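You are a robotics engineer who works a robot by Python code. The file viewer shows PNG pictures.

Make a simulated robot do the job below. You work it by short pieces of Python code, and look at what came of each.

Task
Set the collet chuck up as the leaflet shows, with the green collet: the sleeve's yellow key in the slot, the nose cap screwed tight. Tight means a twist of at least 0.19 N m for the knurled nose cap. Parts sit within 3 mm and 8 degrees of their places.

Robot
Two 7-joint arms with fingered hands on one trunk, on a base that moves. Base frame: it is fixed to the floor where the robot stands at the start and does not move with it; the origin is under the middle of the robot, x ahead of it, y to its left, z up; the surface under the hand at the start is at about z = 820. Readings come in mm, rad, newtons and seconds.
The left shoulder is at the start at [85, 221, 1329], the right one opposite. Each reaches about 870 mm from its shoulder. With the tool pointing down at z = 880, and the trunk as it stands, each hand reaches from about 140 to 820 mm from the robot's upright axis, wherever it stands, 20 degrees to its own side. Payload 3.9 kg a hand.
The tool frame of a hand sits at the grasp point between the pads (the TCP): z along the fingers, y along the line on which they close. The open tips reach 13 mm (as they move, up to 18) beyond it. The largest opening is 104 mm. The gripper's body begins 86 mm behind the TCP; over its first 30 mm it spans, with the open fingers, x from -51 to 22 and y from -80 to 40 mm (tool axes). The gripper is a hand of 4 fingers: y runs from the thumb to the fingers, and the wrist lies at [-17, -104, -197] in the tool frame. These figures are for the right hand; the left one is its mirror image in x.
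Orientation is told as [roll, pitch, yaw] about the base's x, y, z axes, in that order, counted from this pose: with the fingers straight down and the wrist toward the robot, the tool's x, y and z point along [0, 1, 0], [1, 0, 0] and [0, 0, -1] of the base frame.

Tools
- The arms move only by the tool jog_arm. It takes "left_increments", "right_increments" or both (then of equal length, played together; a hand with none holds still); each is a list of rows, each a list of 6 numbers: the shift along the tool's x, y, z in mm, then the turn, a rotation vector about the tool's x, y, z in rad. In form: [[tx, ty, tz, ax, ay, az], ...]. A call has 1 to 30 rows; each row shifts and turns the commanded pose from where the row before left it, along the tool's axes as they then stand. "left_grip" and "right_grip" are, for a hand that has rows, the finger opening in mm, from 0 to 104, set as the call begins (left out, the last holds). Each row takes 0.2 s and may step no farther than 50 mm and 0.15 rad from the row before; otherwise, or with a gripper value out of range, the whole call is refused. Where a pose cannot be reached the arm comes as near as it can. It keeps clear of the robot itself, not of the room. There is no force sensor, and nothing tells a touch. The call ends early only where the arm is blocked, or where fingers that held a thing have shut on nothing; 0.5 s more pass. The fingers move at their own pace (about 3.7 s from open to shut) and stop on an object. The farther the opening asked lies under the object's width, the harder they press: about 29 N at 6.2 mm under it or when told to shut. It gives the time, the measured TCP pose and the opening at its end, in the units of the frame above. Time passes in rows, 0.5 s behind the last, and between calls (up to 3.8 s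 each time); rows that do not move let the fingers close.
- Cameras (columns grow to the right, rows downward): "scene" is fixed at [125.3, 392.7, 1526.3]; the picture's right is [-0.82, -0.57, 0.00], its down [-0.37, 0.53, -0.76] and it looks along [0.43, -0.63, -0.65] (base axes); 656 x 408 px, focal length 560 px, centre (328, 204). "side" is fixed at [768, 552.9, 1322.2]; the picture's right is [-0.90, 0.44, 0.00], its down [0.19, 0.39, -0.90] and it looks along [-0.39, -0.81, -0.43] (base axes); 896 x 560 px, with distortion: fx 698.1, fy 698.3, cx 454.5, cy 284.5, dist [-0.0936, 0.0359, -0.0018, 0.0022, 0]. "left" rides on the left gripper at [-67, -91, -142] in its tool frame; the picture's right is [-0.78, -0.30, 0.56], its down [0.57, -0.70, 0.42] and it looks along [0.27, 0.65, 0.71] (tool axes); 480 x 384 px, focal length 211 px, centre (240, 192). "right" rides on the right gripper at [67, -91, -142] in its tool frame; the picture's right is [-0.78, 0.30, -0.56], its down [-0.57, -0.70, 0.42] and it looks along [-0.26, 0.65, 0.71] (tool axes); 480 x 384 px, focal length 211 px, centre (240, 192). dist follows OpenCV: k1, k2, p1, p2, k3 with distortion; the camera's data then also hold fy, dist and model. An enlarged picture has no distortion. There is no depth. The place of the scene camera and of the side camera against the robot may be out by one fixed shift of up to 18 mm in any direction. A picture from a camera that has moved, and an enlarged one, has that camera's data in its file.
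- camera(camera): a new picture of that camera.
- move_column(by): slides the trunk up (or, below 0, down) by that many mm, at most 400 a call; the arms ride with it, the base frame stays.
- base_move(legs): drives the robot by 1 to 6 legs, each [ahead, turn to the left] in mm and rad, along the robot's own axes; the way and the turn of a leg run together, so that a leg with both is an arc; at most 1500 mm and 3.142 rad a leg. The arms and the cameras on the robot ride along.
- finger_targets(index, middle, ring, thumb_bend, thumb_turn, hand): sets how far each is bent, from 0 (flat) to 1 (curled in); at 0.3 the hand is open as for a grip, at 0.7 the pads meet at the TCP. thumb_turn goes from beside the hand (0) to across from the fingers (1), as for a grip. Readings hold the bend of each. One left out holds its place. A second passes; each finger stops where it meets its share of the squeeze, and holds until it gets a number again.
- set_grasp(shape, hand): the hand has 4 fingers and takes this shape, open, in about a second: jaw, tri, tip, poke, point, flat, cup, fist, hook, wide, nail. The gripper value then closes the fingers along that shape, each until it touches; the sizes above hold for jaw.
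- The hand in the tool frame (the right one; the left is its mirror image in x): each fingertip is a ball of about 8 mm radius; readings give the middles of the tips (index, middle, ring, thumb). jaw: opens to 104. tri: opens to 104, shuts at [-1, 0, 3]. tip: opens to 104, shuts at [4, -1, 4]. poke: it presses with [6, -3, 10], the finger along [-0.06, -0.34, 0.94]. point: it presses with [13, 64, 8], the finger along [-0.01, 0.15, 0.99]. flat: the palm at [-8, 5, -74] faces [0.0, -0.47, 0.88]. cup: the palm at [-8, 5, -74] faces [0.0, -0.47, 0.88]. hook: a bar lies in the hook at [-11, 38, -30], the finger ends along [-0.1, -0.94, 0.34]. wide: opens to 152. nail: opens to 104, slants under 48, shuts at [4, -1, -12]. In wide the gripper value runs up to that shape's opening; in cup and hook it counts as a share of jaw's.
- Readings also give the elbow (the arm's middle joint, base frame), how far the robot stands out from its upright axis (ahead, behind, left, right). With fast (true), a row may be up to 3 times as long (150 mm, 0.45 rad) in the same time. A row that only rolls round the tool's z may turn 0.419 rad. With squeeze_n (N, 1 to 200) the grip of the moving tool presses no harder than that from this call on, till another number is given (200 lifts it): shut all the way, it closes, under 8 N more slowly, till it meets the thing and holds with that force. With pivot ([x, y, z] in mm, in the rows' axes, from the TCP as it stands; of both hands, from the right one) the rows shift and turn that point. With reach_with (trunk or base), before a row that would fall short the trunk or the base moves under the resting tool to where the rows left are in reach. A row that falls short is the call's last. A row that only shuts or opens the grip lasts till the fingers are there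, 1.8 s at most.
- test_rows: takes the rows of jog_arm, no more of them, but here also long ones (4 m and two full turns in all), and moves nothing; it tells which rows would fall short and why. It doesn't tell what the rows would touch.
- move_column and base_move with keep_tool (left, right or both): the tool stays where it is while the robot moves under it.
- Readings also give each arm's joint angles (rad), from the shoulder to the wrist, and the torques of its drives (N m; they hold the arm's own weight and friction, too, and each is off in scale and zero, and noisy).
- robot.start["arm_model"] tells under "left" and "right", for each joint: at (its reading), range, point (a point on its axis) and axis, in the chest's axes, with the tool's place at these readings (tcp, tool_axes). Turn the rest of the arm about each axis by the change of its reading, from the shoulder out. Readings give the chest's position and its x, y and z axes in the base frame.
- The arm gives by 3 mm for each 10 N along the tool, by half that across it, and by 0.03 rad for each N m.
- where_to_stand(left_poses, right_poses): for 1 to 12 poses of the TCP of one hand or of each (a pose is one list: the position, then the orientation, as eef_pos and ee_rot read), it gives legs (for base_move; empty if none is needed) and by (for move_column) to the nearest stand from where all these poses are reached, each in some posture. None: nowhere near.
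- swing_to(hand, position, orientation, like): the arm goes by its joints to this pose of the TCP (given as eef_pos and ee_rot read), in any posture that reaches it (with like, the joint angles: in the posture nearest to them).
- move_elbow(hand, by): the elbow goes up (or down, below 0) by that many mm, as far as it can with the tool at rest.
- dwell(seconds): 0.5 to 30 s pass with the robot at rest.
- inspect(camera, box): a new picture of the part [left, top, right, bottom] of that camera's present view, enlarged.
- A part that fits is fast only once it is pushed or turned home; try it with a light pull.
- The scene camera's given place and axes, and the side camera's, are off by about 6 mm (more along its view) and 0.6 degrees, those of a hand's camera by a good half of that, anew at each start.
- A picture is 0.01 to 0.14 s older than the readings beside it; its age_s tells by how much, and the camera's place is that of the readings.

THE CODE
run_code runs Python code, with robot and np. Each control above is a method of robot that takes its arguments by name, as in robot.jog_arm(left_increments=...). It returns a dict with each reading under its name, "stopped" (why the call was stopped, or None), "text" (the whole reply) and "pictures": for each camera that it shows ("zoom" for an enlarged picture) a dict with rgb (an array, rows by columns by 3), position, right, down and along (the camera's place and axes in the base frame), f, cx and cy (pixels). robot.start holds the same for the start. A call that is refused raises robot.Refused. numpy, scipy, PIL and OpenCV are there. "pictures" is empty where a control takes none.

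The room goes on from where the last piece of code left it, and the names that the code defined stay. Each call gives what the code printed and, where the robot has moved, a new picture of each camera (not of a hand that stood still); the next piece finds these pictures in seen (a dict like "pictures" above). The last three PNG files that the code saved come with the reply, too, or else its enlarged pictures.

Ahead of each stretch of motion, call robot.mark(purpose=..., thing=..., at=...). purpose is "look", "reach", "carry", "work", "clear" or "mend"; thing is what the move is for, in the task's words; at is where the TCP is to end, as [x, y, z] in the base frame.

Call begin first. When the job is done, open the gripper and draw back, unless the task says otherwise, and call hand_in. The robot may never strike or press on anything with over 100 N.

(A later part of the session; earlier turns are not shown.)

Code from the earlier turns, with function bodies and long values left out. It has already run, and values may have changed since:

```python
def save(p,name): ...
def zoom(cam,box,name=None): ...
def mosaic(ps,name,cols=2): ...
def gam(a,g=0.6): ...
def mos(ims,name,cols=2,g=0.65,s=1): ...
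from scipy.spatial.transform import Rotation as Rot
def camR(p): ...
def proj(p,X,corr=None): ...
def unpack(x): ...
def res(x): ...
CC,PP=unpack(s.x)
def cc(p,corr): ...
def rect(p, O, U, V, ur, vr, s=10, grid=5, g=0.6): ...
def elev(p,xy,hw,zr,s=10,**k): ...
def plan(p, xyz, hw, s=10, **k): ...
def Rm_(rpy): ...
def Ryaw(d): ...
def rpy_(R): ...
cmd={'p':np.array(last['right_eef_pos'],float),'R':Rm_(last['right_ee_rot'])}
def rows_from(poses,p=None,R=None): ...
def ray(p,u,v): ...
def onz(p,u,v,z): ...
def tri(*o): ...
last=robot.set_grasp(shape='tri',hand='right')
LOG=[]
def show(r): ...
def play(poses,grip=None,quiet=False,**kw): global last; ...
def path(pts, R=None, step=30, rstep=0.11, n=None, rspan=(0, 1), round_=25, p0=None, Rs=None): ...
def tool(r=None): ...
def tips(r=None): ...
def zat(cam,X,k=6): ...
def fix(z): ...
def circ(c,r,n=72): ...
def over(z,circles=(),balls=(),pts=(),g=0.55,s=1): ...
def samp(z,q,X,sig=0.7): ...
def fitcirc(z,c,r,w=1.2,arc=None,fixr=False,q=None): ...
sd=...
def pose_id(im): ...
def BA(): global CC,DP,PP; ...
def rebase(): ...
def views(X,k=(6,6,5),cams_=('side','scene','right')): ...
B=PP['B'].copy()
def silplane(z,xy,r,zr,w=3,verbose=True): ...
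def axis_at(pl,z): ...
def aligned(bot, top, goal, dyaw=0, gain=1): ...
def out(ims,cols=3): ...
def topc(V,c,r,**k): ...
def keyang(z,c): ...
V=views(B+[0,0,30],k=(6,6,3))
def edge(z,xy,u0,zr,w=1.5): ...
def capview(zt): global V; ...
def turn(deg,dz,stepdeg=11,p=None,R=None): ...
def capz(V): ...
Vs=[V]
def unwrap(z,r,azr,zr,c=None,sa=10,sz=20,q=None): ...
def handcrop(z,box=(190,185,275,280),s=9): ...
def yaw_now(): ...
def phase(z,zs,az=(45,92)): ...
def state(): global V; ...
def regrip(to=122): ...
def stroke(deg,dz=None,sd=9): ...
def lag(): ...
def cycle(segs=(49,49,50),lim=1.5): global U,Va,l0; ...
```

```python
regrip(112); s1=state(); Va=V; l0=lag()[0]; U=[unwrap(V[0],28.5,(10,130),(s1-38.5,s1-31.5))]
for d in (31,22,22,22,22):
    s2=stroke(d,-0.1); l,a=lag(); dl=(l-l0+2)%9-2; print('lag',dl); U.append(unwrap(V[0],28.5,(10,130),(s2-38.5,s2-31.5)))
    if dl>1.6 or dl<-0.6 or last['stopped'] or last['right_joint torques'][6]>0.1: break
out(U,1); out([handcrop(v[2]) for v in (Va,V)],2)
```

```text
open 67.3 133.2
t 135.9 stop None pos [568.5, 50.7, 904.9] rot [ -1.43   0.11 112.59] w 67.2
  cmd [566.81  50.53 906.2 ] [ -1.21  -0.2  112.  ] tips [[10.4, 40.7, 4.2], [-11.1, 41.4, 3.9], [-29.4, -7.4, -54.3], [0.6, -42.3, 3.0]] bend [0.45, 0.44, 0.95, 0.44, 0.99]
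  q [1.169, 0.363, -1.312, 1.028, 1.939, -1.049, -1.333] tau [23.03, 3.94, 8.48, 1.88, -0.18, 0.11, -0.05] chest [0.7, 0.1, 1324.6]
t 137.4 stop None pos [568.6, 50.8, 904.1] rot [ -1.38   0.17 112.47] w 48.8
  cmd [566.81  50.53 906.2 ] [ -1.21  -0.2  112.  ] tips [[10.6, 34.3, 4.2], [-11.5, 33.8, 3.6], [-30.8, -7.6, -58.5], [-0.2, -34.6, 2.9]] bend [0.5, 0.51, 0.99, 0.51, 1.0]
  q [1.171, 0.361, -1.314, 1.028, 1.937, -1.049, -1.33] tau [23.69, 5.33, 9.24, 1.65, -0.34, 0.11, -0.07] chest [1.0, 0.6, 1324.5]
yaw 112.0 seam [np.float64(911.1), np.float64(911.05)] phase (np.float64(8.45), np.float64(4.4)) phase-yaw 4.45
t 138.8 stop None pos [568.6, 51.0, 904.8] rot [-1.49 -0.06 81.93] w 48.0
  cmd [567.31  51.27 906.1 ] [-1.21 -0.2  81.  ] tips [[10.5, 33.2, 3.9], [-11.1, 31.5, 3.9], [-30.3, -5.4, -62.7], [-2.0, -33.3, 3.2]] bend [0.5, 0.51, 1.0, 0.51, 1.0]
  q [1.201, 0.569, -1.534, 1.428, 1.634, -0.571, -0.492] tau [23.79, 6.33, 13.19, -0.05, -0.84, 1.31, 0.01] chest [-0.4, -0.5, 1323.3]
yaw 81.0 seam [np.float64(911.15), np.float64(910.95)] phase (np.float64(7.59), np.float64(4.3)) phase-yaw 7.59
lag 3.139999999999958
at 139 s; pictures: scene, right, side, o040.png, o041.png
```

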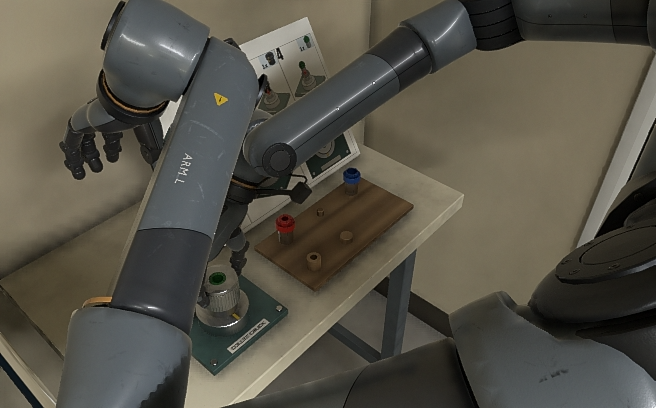

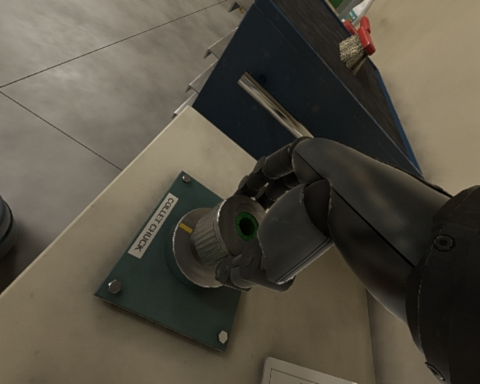

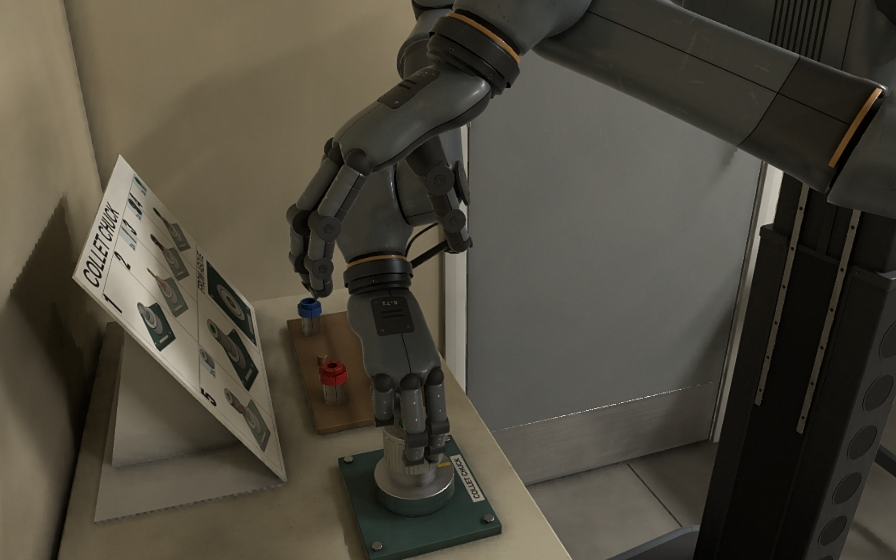

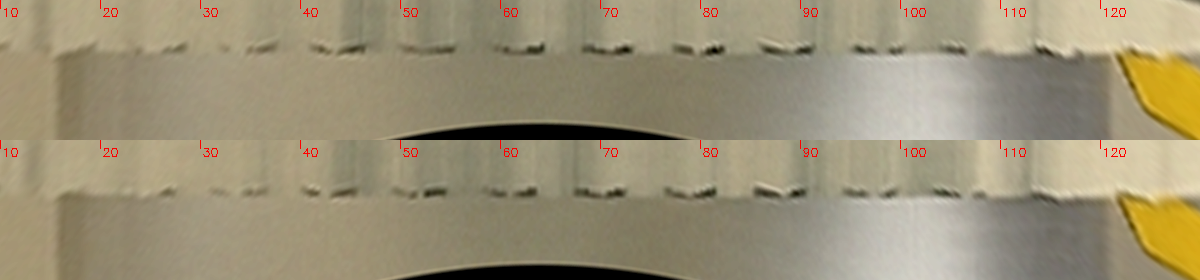

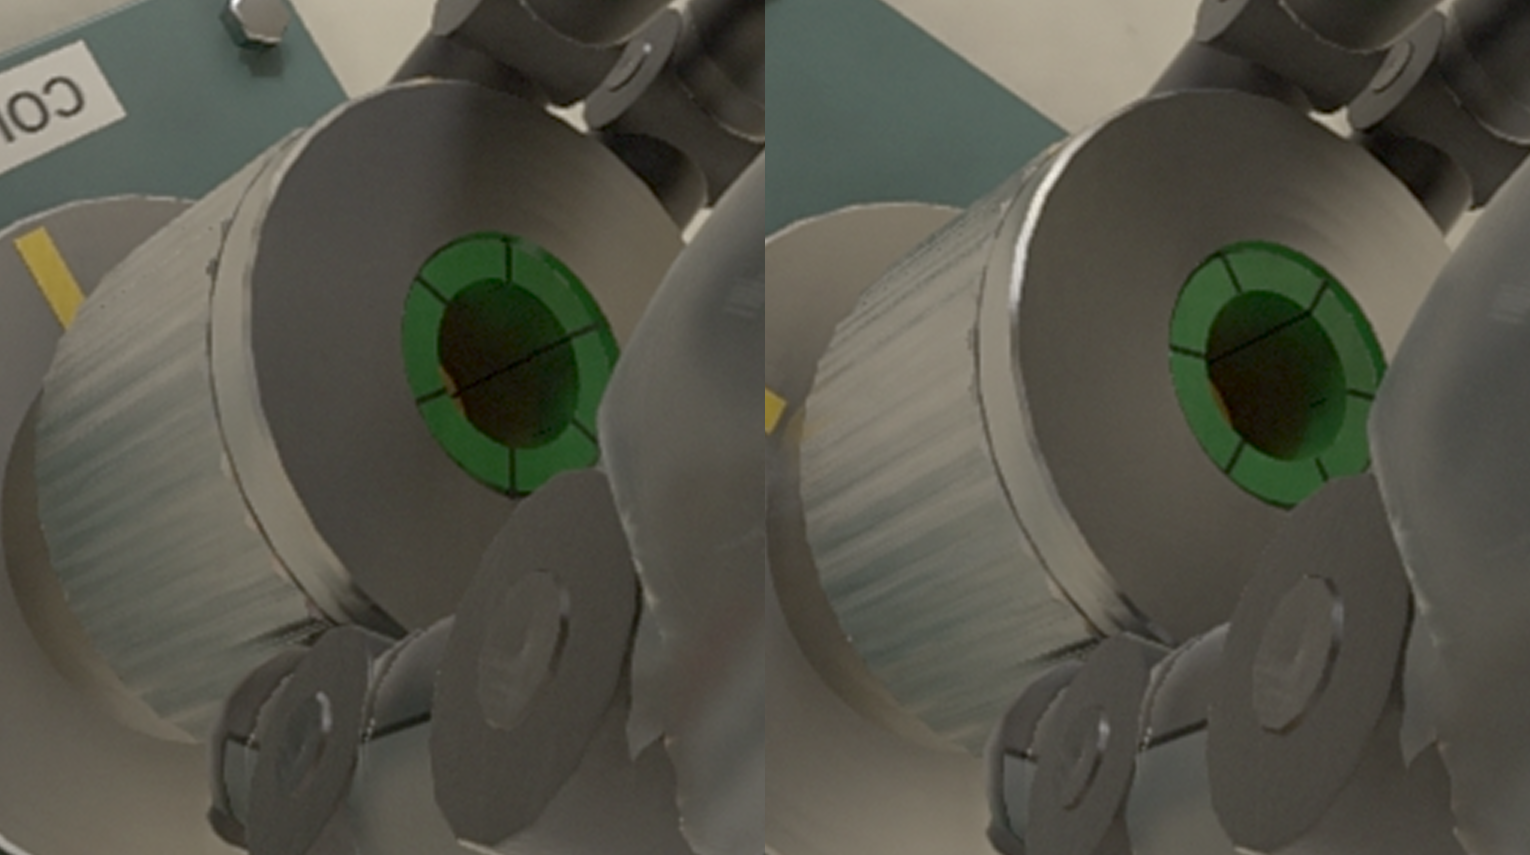

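```python
ph0=phase(V[0],911.0)[0]
s2=stroke(8,0,4); ph1=phase(V[0],911.0)[0]; print('cap advanced',(ph0-ph1+0.5)%9-0.5)
U.append(unwrap(V[0],28.5,(10,130),(s2-38.5,s2-31.5)))
out(U[-2:],1); out([handcrop(v[2]) for v in Vs[-2:]],2)
```

```text
t 139.9 stop None pos [569.1, 51.0, 904.8] rot [-1.55 -0.17 74.2 ] w 48.0
  cmd [567.5   51.41 906.1 ] [-1.21 -0.2  73.  ] tips [[10.5, 33.2, 3.9], [-11.1, 31.5, 3.9], [-29.9, -4.4, -63.5], [-2.0, -33.3, 3.2]] bend [0.51, 0.51, 1.0, 0.52, 1.0]
  q [1.232, 0.599, -1.627, 1.497, 1.438, -0.466, -0.157] tau [23.48, 5.85, 13.51, -0.18, -0.79, 1.16, 0.05] chest [-0.0, -0.6, 1323.2]
yaw 73.0 seam [np.float64(911.1), np.float64(910.9)] phase (np.float64(1.01), np.float64(4.3)) phase-yaw 0.01
cap advanced 6.59
at 140 s; pictures: scene, right, side, o042.png, o043.png
```

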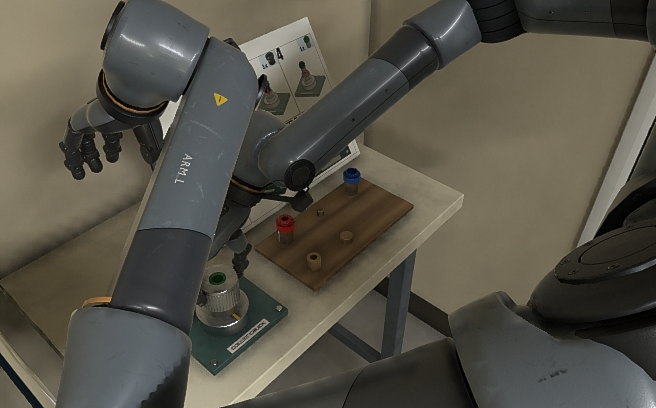

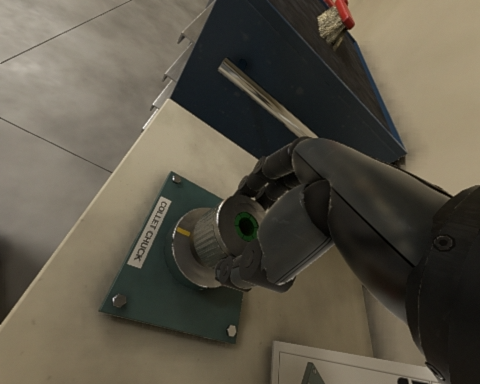

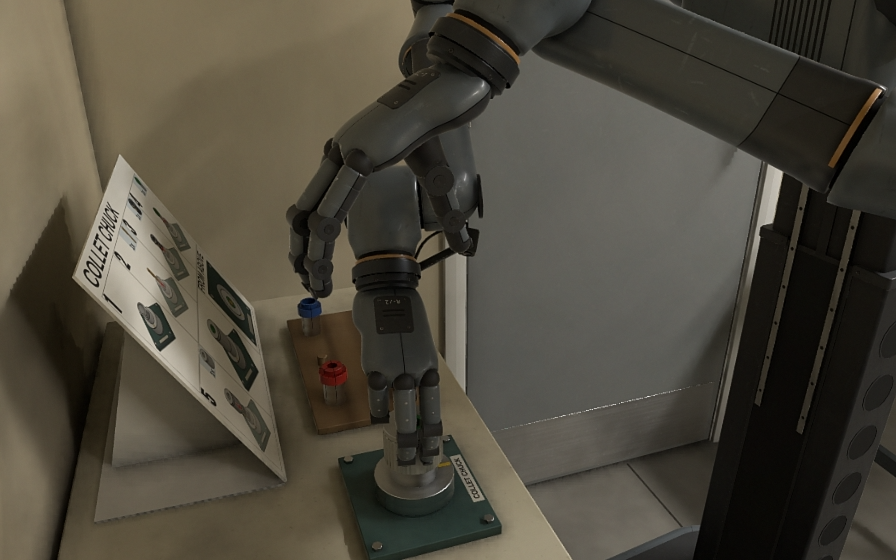

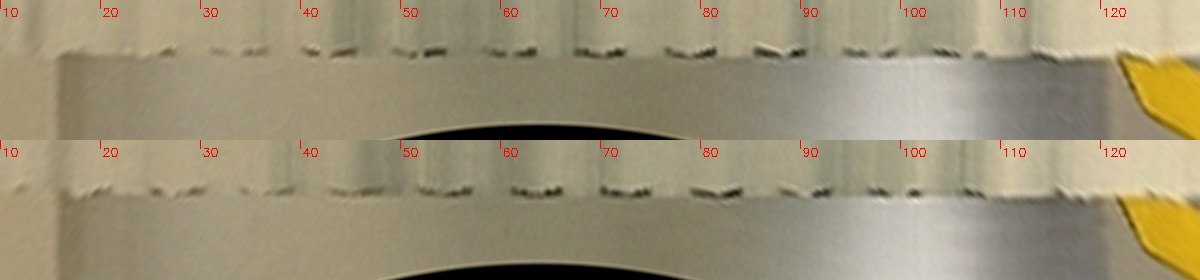

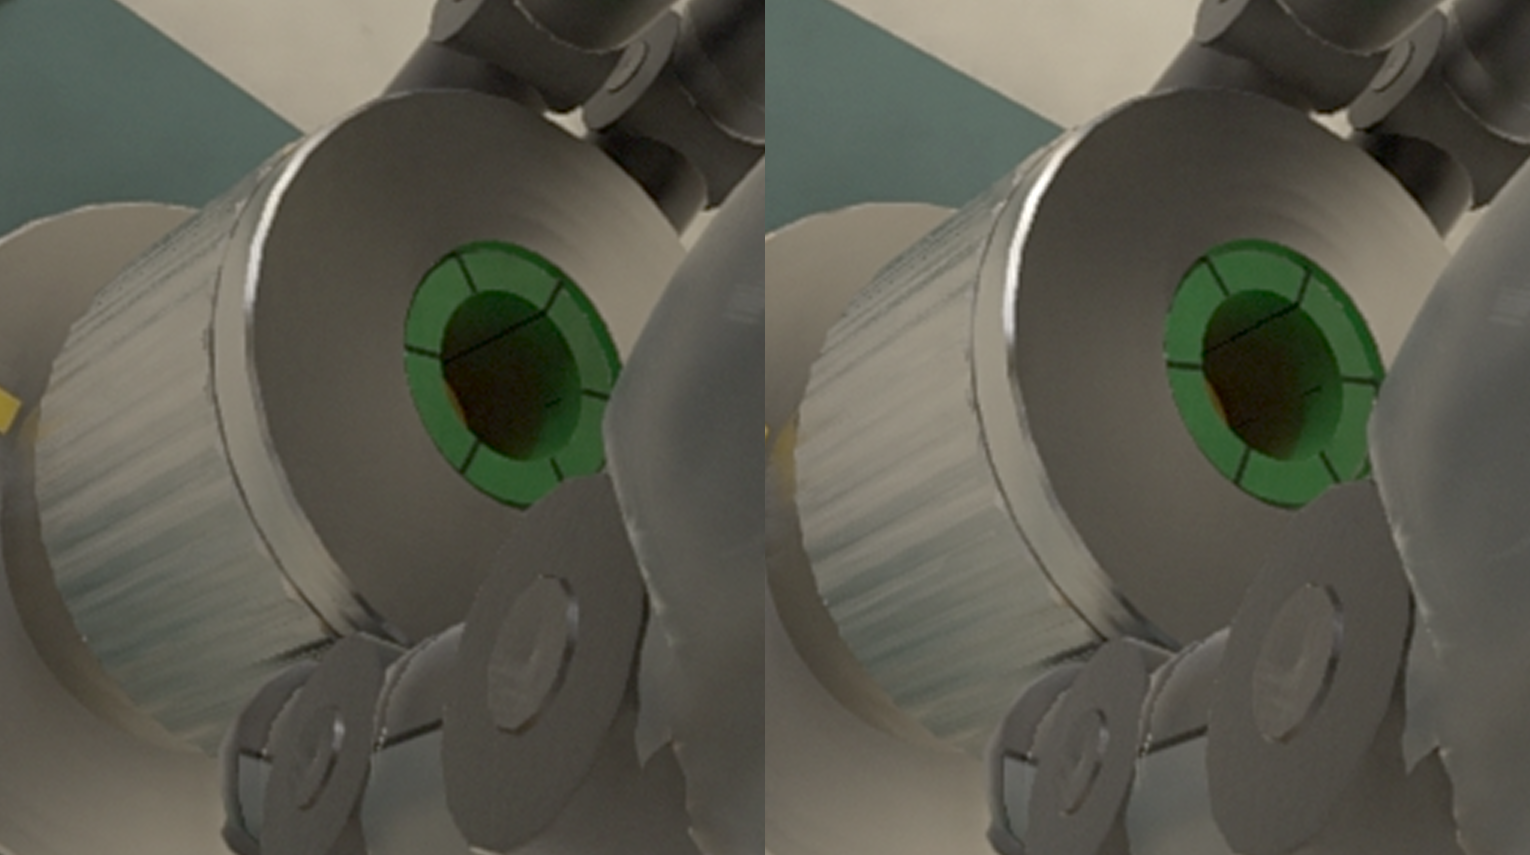

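```python
for i in range(3):
    ph0=ph1
    s2=stroke(8,0,4); ph1=phase(V[0],911.0)[0]; adv=(ph0-ph1+0.5)%9-0.5; print('cap advanced',adv)
    U.append(unwrap(V[0],28.5,(10,130),(911-38.5,911-31.5)))
    if adv<2.5 or last['right_joint torques'][6]>0.2 or last['stopped']: break
out(U[-4:],1); out([handcrop(v[2]) for v in Vs[-2:]],2)
```

```text
t 140.9 stop None pos [570.3, 50.0, 905.4] rot [-1.6  -0.34 65.89] w 47.9
  cmd [567.7   51.52 906.1 ] [-1.21 -0.2  65.  ] tips [[10.5, 33.2, 3.9], [-11.1, 30.3, 3.8], [-29.9, -4.4, -63.5], [-2.0, -33.3, 3.2]] bend [0.51, 0.52, 1.0, 0.52, 1.0]
  q [1.206, 0.616, -1.648, 1.543, 1.141, -0.452, 0.218] tau [21.05, 3.61, 12.65, 2.27, -0.58, 1.16, 0.24] chest [0.8, -0.5, 1324.1]
yaw 65.0 seam [np.float64(910.95), np.float64(910.9)] phase (np.float64(5.04), np.float64(4.3)) phase-yaw 3.04
cap advanced 4.97
at 141 s; pictures: scene, right, side, o044.png, o045.png
```

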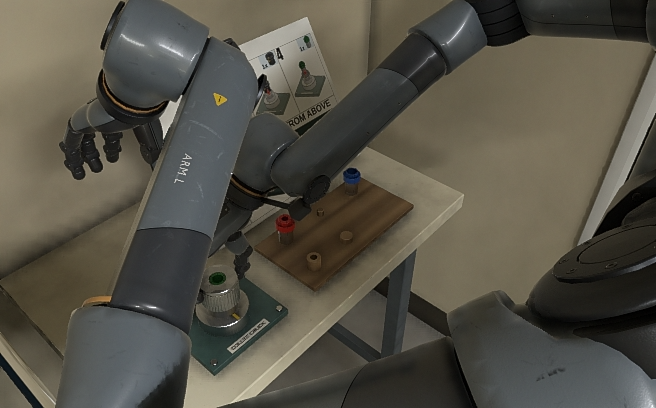

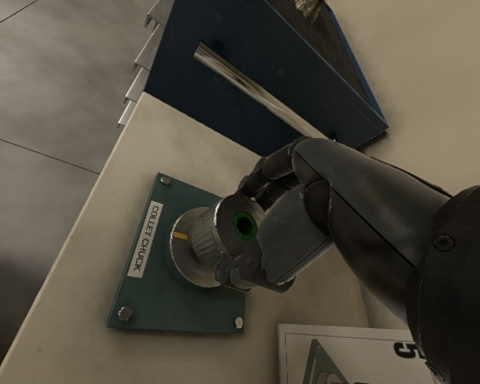

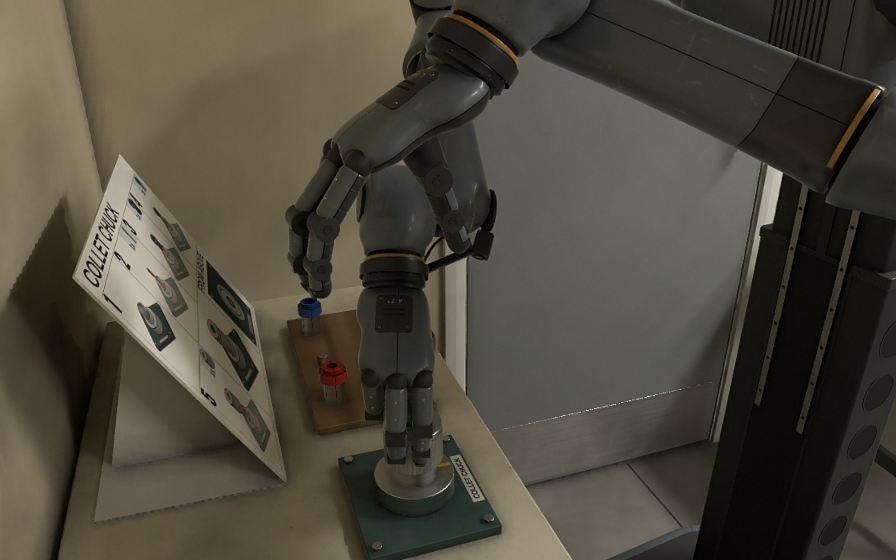

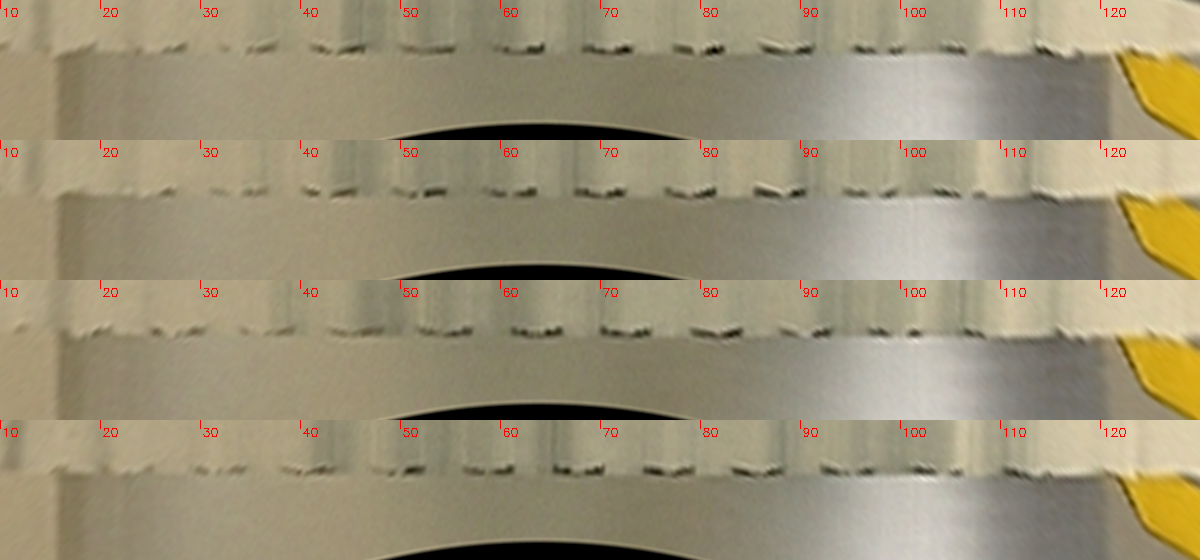

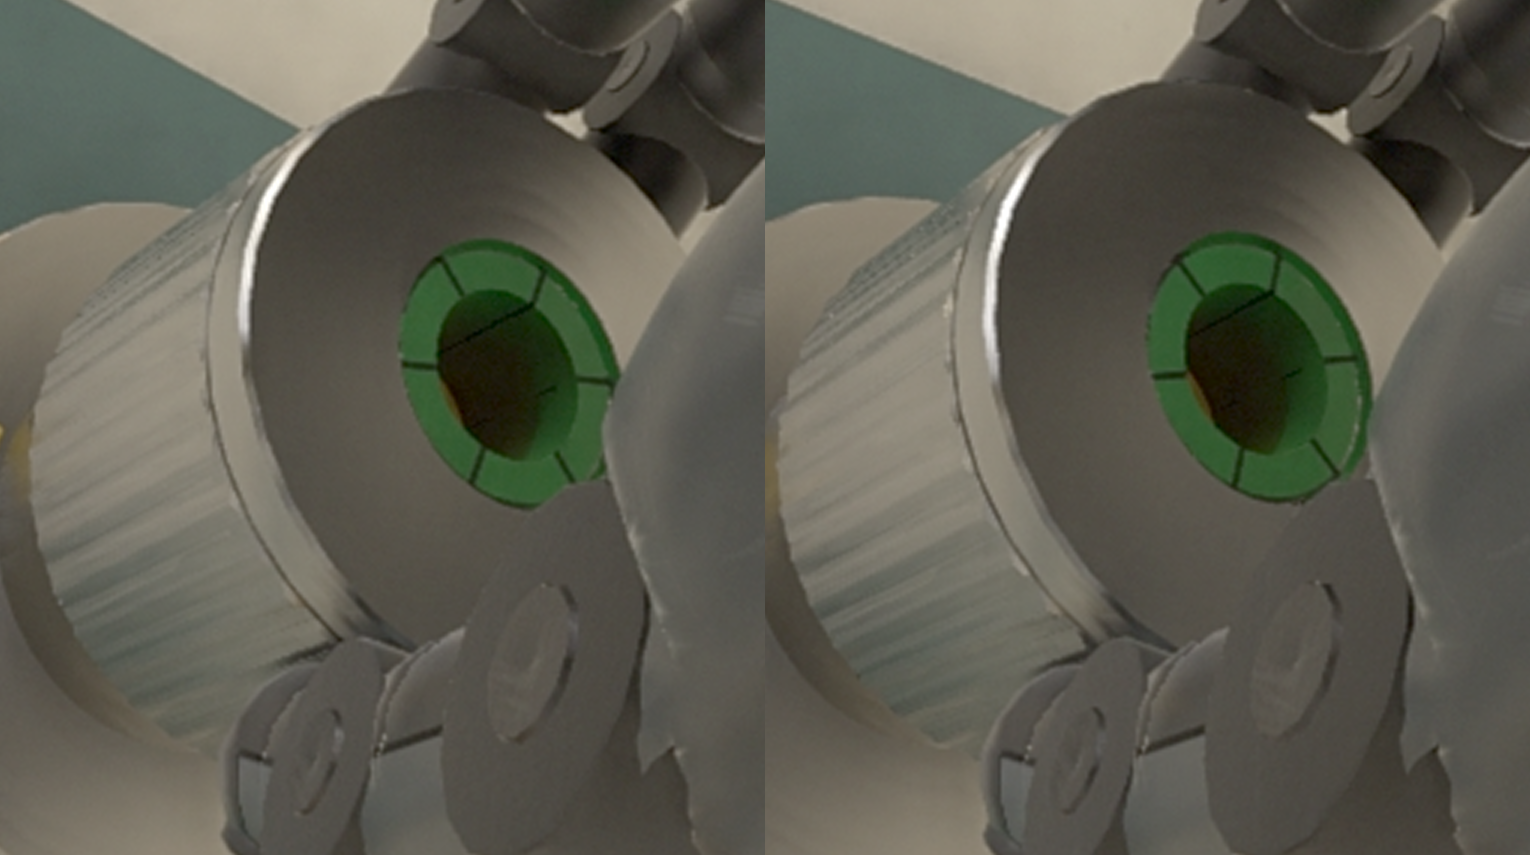

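```python
AM=robot.start['arm_model']['right']
def fk(q):
    R=np.eye(3); t=np.zeros(3); P=[];A=[];Rs=[]
    for j in range(7):
        p0=np.array(AM['point'][j])/1000; a0=np.array(AM['axis'][j])
        P.append(R@p0+t); A.append(R@a0)
        D=Rot.from_rotvec(a0*(q[j]-AM['at'][j])).as_matrix()
        t=t+R@(p0-D@p0); R=R@D; Rs.append(R)
    return np.array(P),np.array(A),Rs,R@np.array(AM['tcp'])/1000+t
def reg(q):
    P,A,Rs,_=fk(q); Y=np.zeros((7,35)); g=np.array([0,0,9.81])
    for j in range(7):
        for k in range(j,7):
            Y[j,4*k]=A[j]@np.cross(P[k]-P[j],g)
            for i in range(3): Y[j,4*k+1+i]=0.1*A[j]@np.cross(Rs[k][:,i],g)
        Y[j,28+j]=sd[j]
    return Y
sd=np.array([.55,.55,.3,.25,.07,.06,.025])
free=[r for c,r in LOG if r['t']<60 and not any(abs(r['t']-x)<.2 for x in(29.8,44.5))]+[r for c,r in LOG if r['t']>60 and r['right_grip_width']>60]
Y=np.vstack([reg(r['right_joint angles'])/sd[:,None] for r in free]); y=np.concatenate([np.array(r['right_joint torques'])/sd for r in free])
th=np.linalg.solve(Y.T@Y+np.eye(35)/4,Y.T@y); print(len(free),(Y@th-y).reshape(-1,7).std(0))
def wrench(r):
    q=r['right_joint angles']; P,A,_,tcp=fk(q); J=np.hstack([np.cross(A,tcp-P),A])/sd[:,None]
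    e=(np.array(r['right_joint torques'])-reg(q)@th)/sd; H=J.T@J+np.diag(1/np.array([8,8,8,.15,.15,1.])**2)
    return np.linalg.solve(H,J.T@e),np.sqrt(np.diag(np.linalg.inv(H)))[5]
for c,r in LOG:
    if r['t']>100 and r['right_grip_width']<55: print(r['t'],round(np.degrees(r['right_ee_rot'][2])),*wrench(r))
```

```text
39 [1.02 0.81 1.25 1.14 0.91 0.98 0.98]
104.4 122 [ 0.83 -1.48 -0.07  0.13  0.04  0.01] 0.08050074522480094
106.9 46 [ 3.67 -2.2   2.93  0.13  0.22  0.11] 0.07398000513423185
109.4 -30 [ 4.96 -1.3   1.01  0.04  0.14  0.  ] 0.08187542867208675
115.1 122 [ 0.53 -1.69  0.21  0.11  0.01 -0.04] 0.08043344674563328
117.6 47 [ 3.78 -0.46  1.09  0.08  0.16  0.04] 0.07371593057173276
120.1 -30 [ 6.69 -1.46 -1.35  0.01  0.09 -0.02] 0.08244513218913321
125.9 122 [ 0.68 -0.96 -0.14  0.11 -0.01 -0.04] 0.08008072418685473
127.4 83 [ 1.86 -0.79  2.43  0.19  0.04  0.04] 0.09159478103017357
129.0 43 [ 3.91 -1.58  3.71  0.19  0.17  0.1 ] 0.07200229107755543
130.5 3 [ 4.94 -0.97  1.4   0.07  0.15  0.01] 0.0768326384976277
131.8 -29 [ 7.63 -1.63 -0.06  0.08  0.11 -0.01] 0.08163092373115145
137.4 112 [ 0.51 -1.48  1.64  0.03 -0.   -0.02] 0.08239695202804112
138.8 82 [ 2.91 -0.4   3.67  0.14  0.09 -0.12] 0.09174421807865255
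139.9 74 [ 1.78 -0.67  4.75  0.08  0.16 -0.07] 0.09474710958368718
140.9 66 [-1.58  1.64  3.24 -0.02 -0.01 -0.27] 0.09049933447806754
at 141 s; pictures: none, as the robot has not moved
```

```python
for i in range(2):
    ph0=ph1
    s2=stroke(7,0,4); ph1=phase(V[0],911.0)[0]; adv=(ph0-ph1+0.5)%9-0.5; w=wrench(last)[0]; print('cap advanced',adv,'wrench',w)
    U.append(unwrap(V[0],28.5,(10,130),(911-38.5,911-31.5)))
    if adv<2.5 or w[5]<-0.42 or last['stopped']: break
out(U[-3:],1); out([handcrop(v[2]) for v in Vs[-2:]],2)
```

```text
t 142.0 stop None pos [573.6, 49.2, 904.1] rot [-1.72 -0.52 58.96] w 46.5
  cmd [567.89  51.59 906.1 ] [-1.21 -0.2  58.  ] tips [[10.5, 33.2, 3.9], [-10.7, 29.7, 3.8], [-29.9, -4.4, -63.5], [-2.0, -33.3, 3.2]] bend [0.5, 0.53, 1.0, 0.51, 1.0]
  q [1.134, 0.625, -1.592, 1.566, 0.918, -0.513, 0.449] tau [19.41, 0.84, 11.96, 4.82, -0.37, 1.08, 0.32] chest [0.0, -1.0, 1323.2]
yaw 58.0 seam [np.float64(910.95), np.float64(910.9)] phase (np.float64(4.57), np.float64(4.4)) phase-yaw 0.57
cap advanced 0.46999999999999975 wrench [-5.54  2.25  3.74 -0.18 -0.09 -0.34]
at 142 s; pictures: scene, right, side, o046.png, o047.png
```

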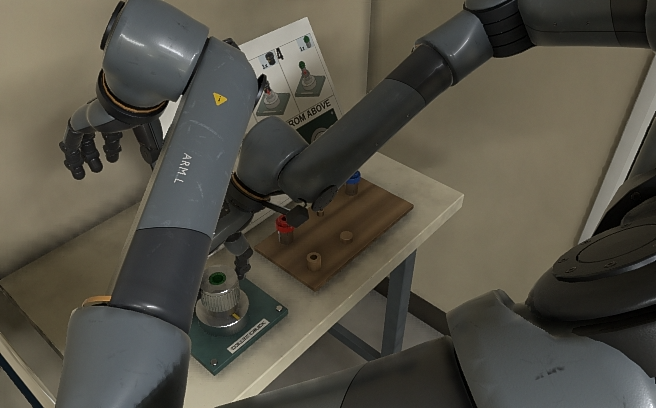

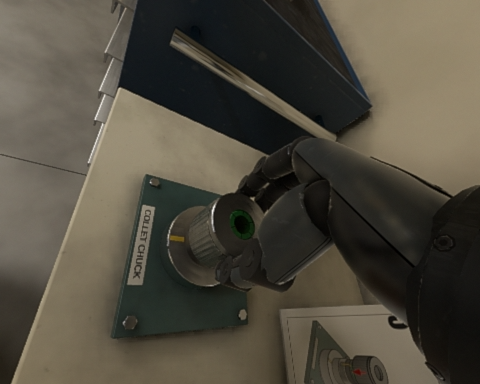

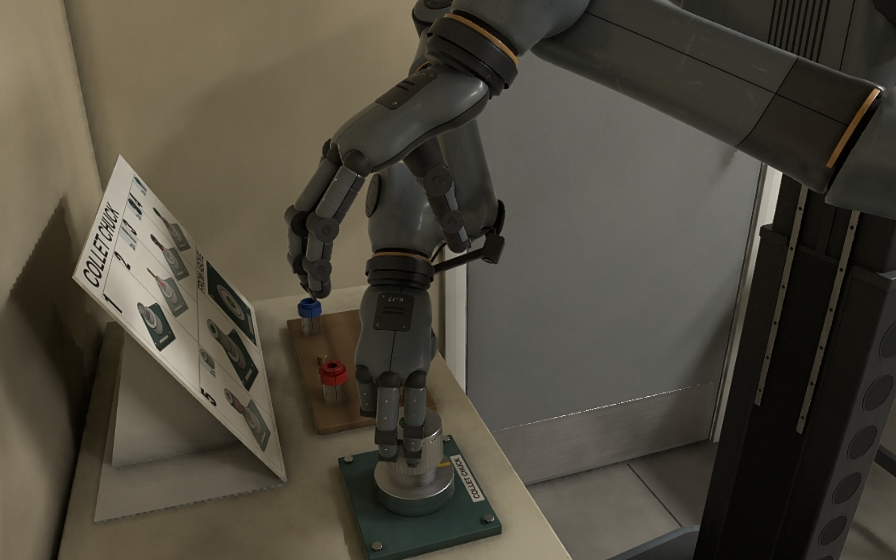

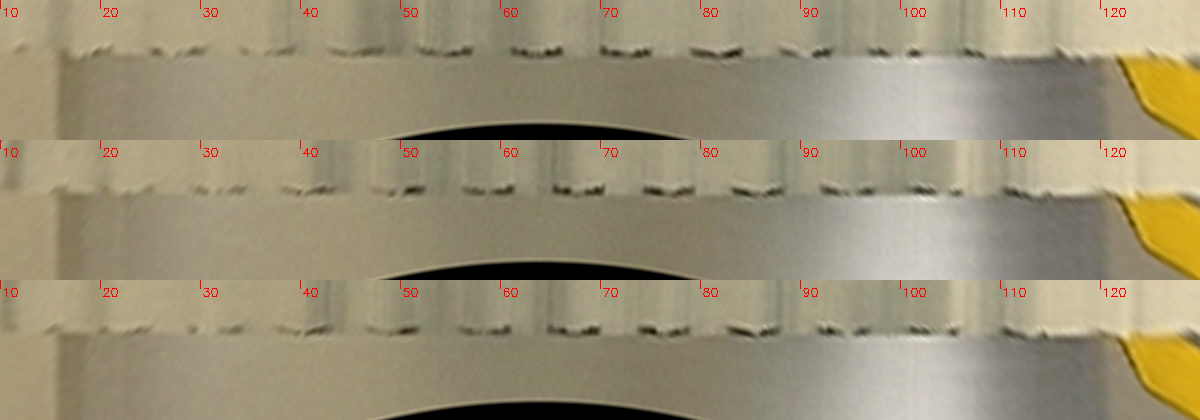

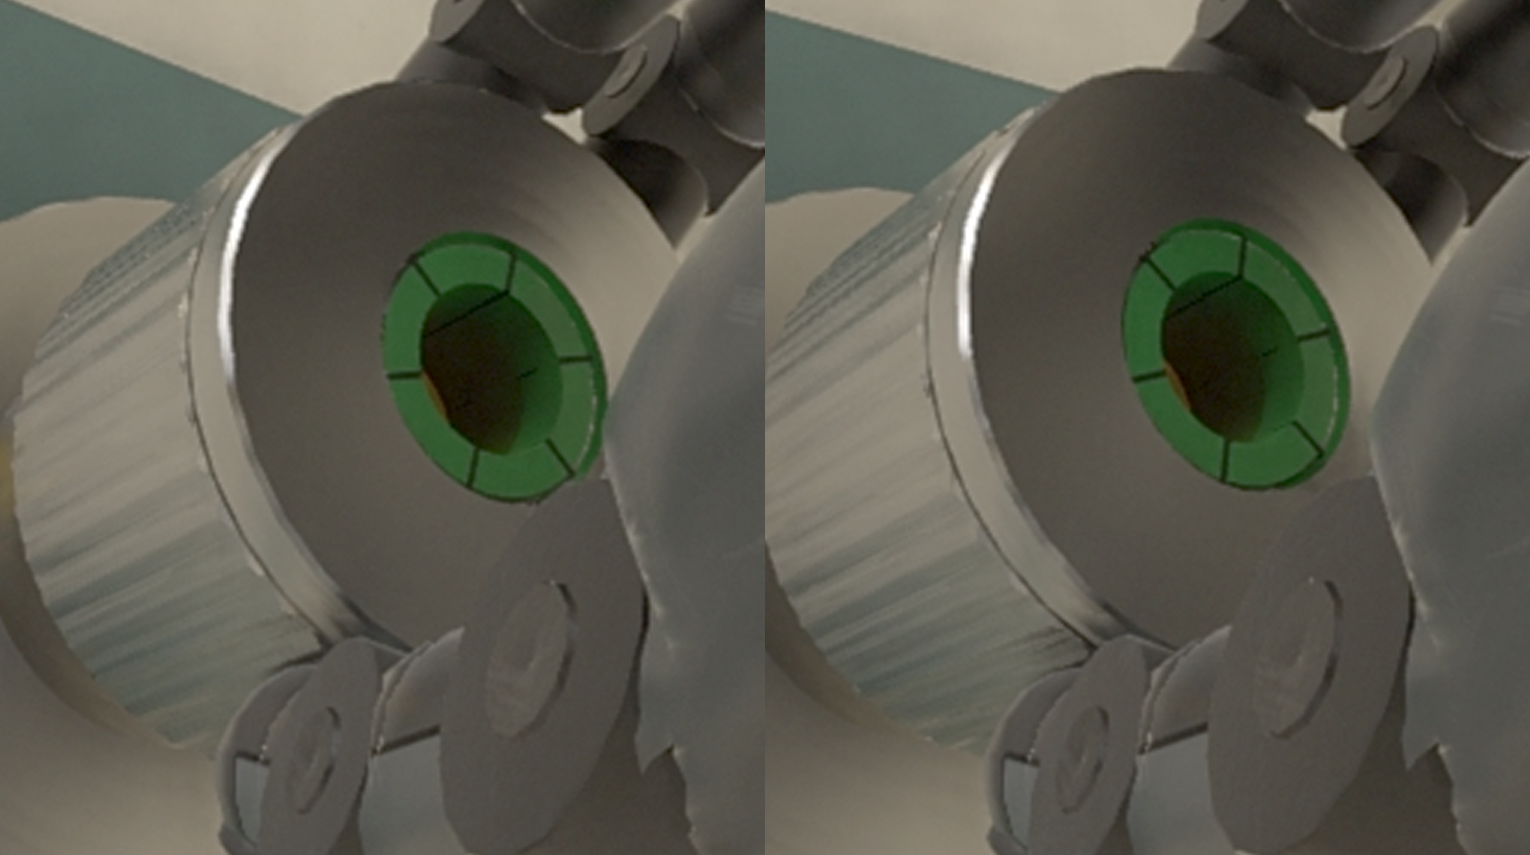

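```python
ph0=ph1
po=[(cmd['p'],cmd['R'])]*2+turn(-3.5,0,2)
robot.mark(purpose='work',thing='nose cap',at=[float(v) for v in po[-1][0]])
play(po,grip=0,squeeze_n=26); state()
ph1=phase(V[0],911.0)[0]; print('cap advanced',(ph0-ph1+1)%9-1,'wrench',wrench(last))
U.append(unwrap(V[0],28.5,(10,130),(911-38.5,911-31.5)))
out(U[-3:],1); out([handcrop(v[2]) for v in Vs[-2:]],2)
print(last['robot x, y, heading'],last['chest axes'],last['left_eef_pos'])
```

```text
t 143.3 stop None pos [572.8, 47.7, 904.9] rot [-1.72 -0.4  55.98] w 43.3
  cmd [567.99  51.62 906.1 ] [-1.21 -0.2  54.5 ] tips [[10.5, 33.2, 3.9], [-10.7, 29.7, 3.8], [-29.9, -4.4, -63.5], [-2.0, -33.3, 3.2]] bend [0.5, 0.53, 1.0, 0.55, 1.0]
  q [1.107, 0.623, -1.567, 1.571, 0.848, -0.546, 0.525] tau [18.79, -0.35, 11.35, 5.27, -0.2, 1.25, 0.48] chest [-0.2, -1.2, 1323.2]
yaw 54.5 seam [np.float64(910.95), np.float64(910.9)] phase (np.float64(4.55), np.float64(4.6)) phase-yaw 4.05
cap advanced 0.020000000000000462 wrench (array([-5.14,  4.35,  1.41, -0.15, -0.08, -0.49]), np.float64(0.08067603791470605))
[0.9, -0.1, 0.0] [[1.0, -0.0001, -0.001], [0.0001, 1.0, 0.0008], [0.001, -0.0008, 1.0]] [608.2, 108.6, 1121.9]
at 143 s; pictures: scene, right, side, o048.png, o049.png
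```

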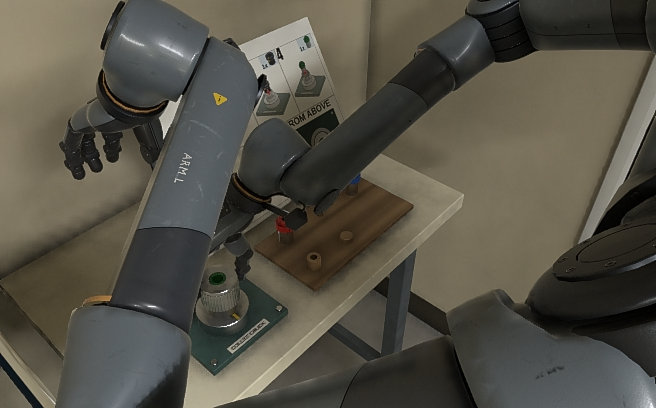

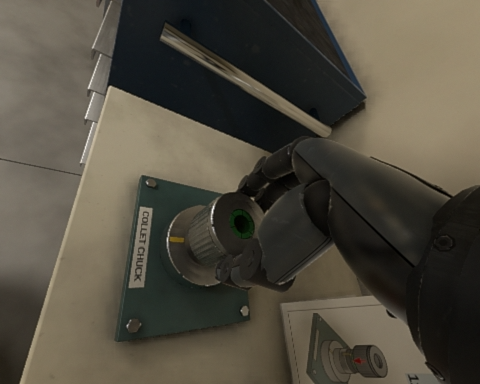

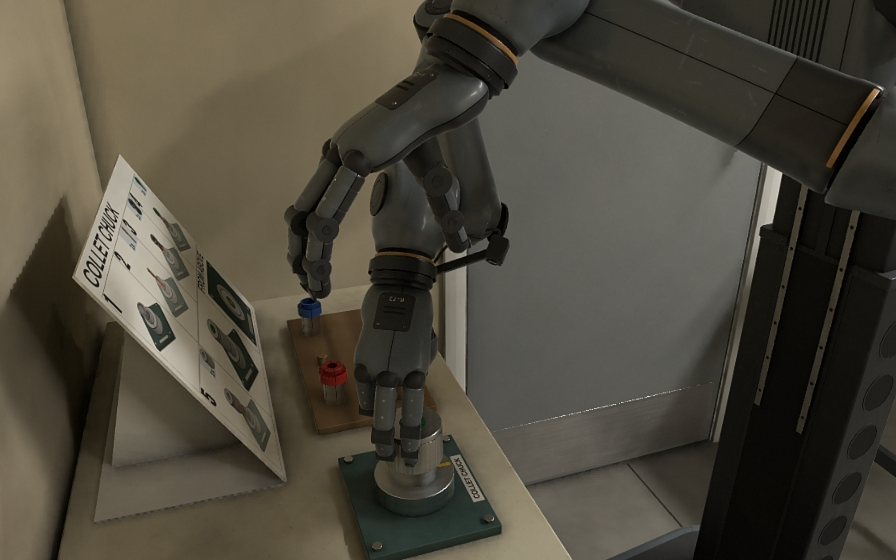

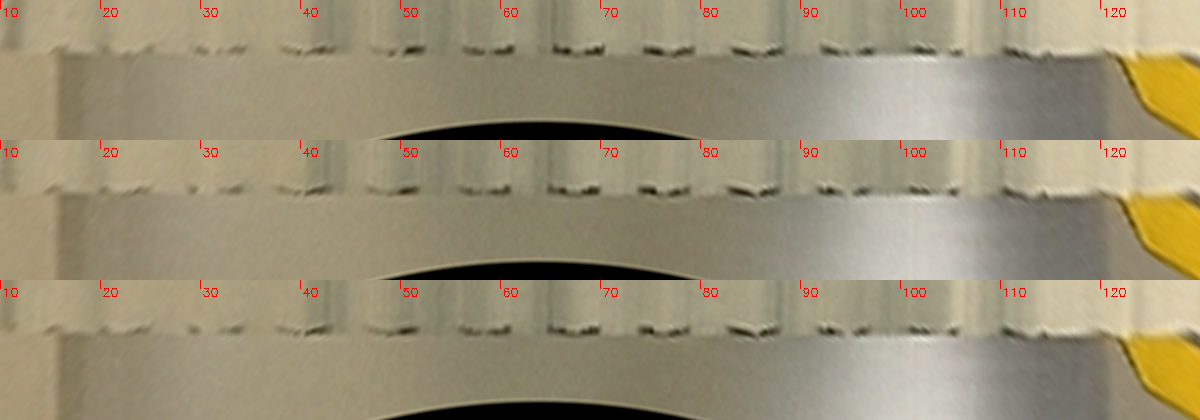

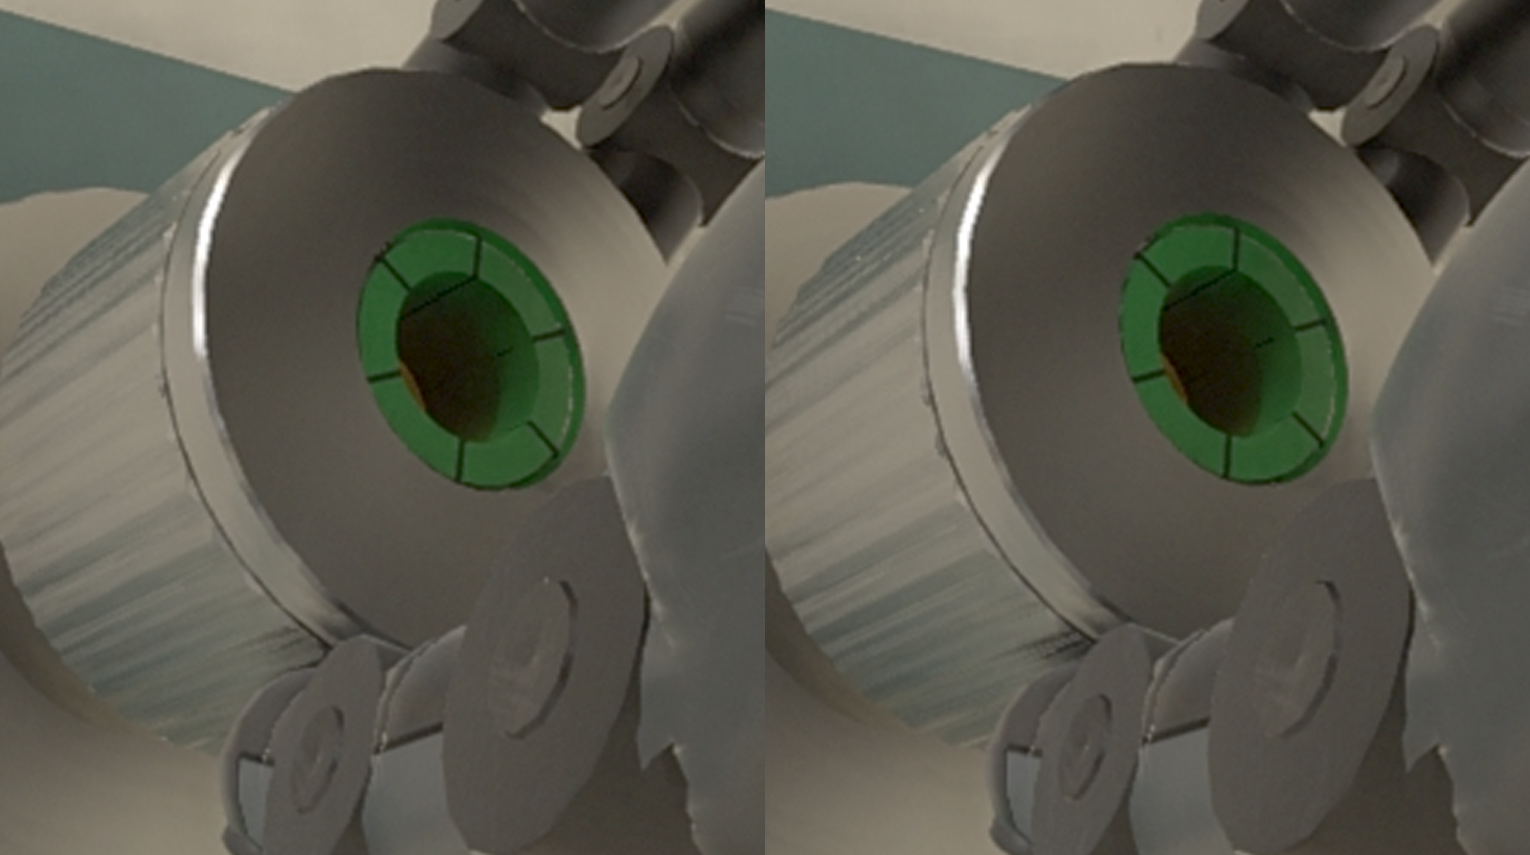

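```python
p=cmd['p']
po=path([[p[0],p[1],970],[500,-140,1040]],Ryaw(30),step=32,round_=25,rspan=(0.15,1))
t=robot.test_rows(right_increments=rows_from(po))['text']; print(t); assert t.startswith('every')
robot.mark(purpose='clear',thing='nose cap',at=[500,-140,1040])
play([(cmd['p'],cmd['R'])],grip=80); assert last['right_grip_width']>70
play(po)
state()
W=views(B+[0,0,10],k=(5,5,6),cams_=('side','scene','left'))
print('cap',topc(V,[B[0],B[1],917],12.6,w=0.8)-B); print('collet',topc(V,[B[0],B[1],916.8],7.95,w=1)-B)
print('pin',fitcirc(W[2],[B[0],B[1],898.8],5.5,w=1.5),'collet in left',fitcirc(W[2],[B[0],B[1],916.8],7.95,w=1.5))
for n,r in [('U',9.3),('R',5.9)]:
    f=fitcirc(zat('side',PP[n]),PP[n],r); print(n,f[0]-PP[n],np.round(f[1:],2))
out([over(z,pts=[PP['b1'],PP['b2']],s=(1,1.35,1.4)[i]) for i,z in enumerate(W)],2)
```

```text
every row is in reach
right fingertips at the last pose, as now bent (base frame): [[527.0, -115.0, 1036.0], [535.0, -135.0, 1036.0], [515.0, -168.0, 1104.0], [475.0, -160.0, 1037.0]]
t 144.8 stop None pos [569.7, 52.0, 905.4] rot [-1.55 -0.46 55.35] w 81.0
  cmd [567.99  51.62 906.1 ] [-1.21 -0.2  54.5 ] tips [[10.7, 48.0, 3.8], [-10.9, 48.0, 3.3], [-30.1, -6.9, -53.8], [0.2, -47.5, 3.4]] bend [0.39, 0.39, 0.95, 0.39, 0.99]
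  q [1.096, 0.618, -1.559, 1.574, 0.829, -0.559, 0.548] tau [19.64, 4.62, 10.75, 2.26, -0.75, 0.52, -0.1] chest [1.1, 0.4, 1324.0]
t 147.7 stop None pos [503.7, -140.3, 1039.5] rot [ 0.06 -0.52 30.77] w 80.2
  cmd [ 500. -140. 1040.] [ 0.  0. 30.] tips [[10.7, 48.0, 3.8], [-10.9, 48.0, 3.3], [-30.1, -6.9, -53.8], [0.2, -47.5, 3.4]] bend [0.39, 0.39, 0.95, 0.39, 0.99]
  q [1.026, 1.429, -1.4, 2.332, 0.738, -0.749, 0.962] tau [14.23, 7.86, 10.24, 1.93, -0.82, 0.29, -0.11] chest [0.1, 0.6, 1318.3]
yaw 30.0 seam [np.float64(910.95), np.float64(910.9)] phase (np.float64(4.58), np.float64(3.8)) phase-yaw 1.58
s [-0.07 -0.03 28.18] [12.65  0.03  1.  ]
c [ 0.04  0.01 28.18] [12.63  0.03  1.  ]
cap [-0.03  0.07 28.27]
s [-0.52 -0.05 27.98] [7.97 0.03 0.98]
c [-0.59 -0.16 27.98] [7.98 0.05 1.  ]
collet [-0.56 -0.18 27.9 ]
pin (array([567.72,  49.51, 898.8 ]), np.float64(5.520951267257143), np.float64(0.02495068357041319), np.float64(0.9916666666666667)) collet in left (array([567.26,  49.22, 916.8 ]), np.float64(8.002080568625987), np.float64(0.03433948630018069), np.float64(1.0))
U [-0.06 -0.03  0.  ] [9.43 0.06 0.99]
R [ 0.06 -0.01  0.  ] [5.99 0.06 1.  ]
at 148 s; pictures: scene, right, side, o050.png
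```

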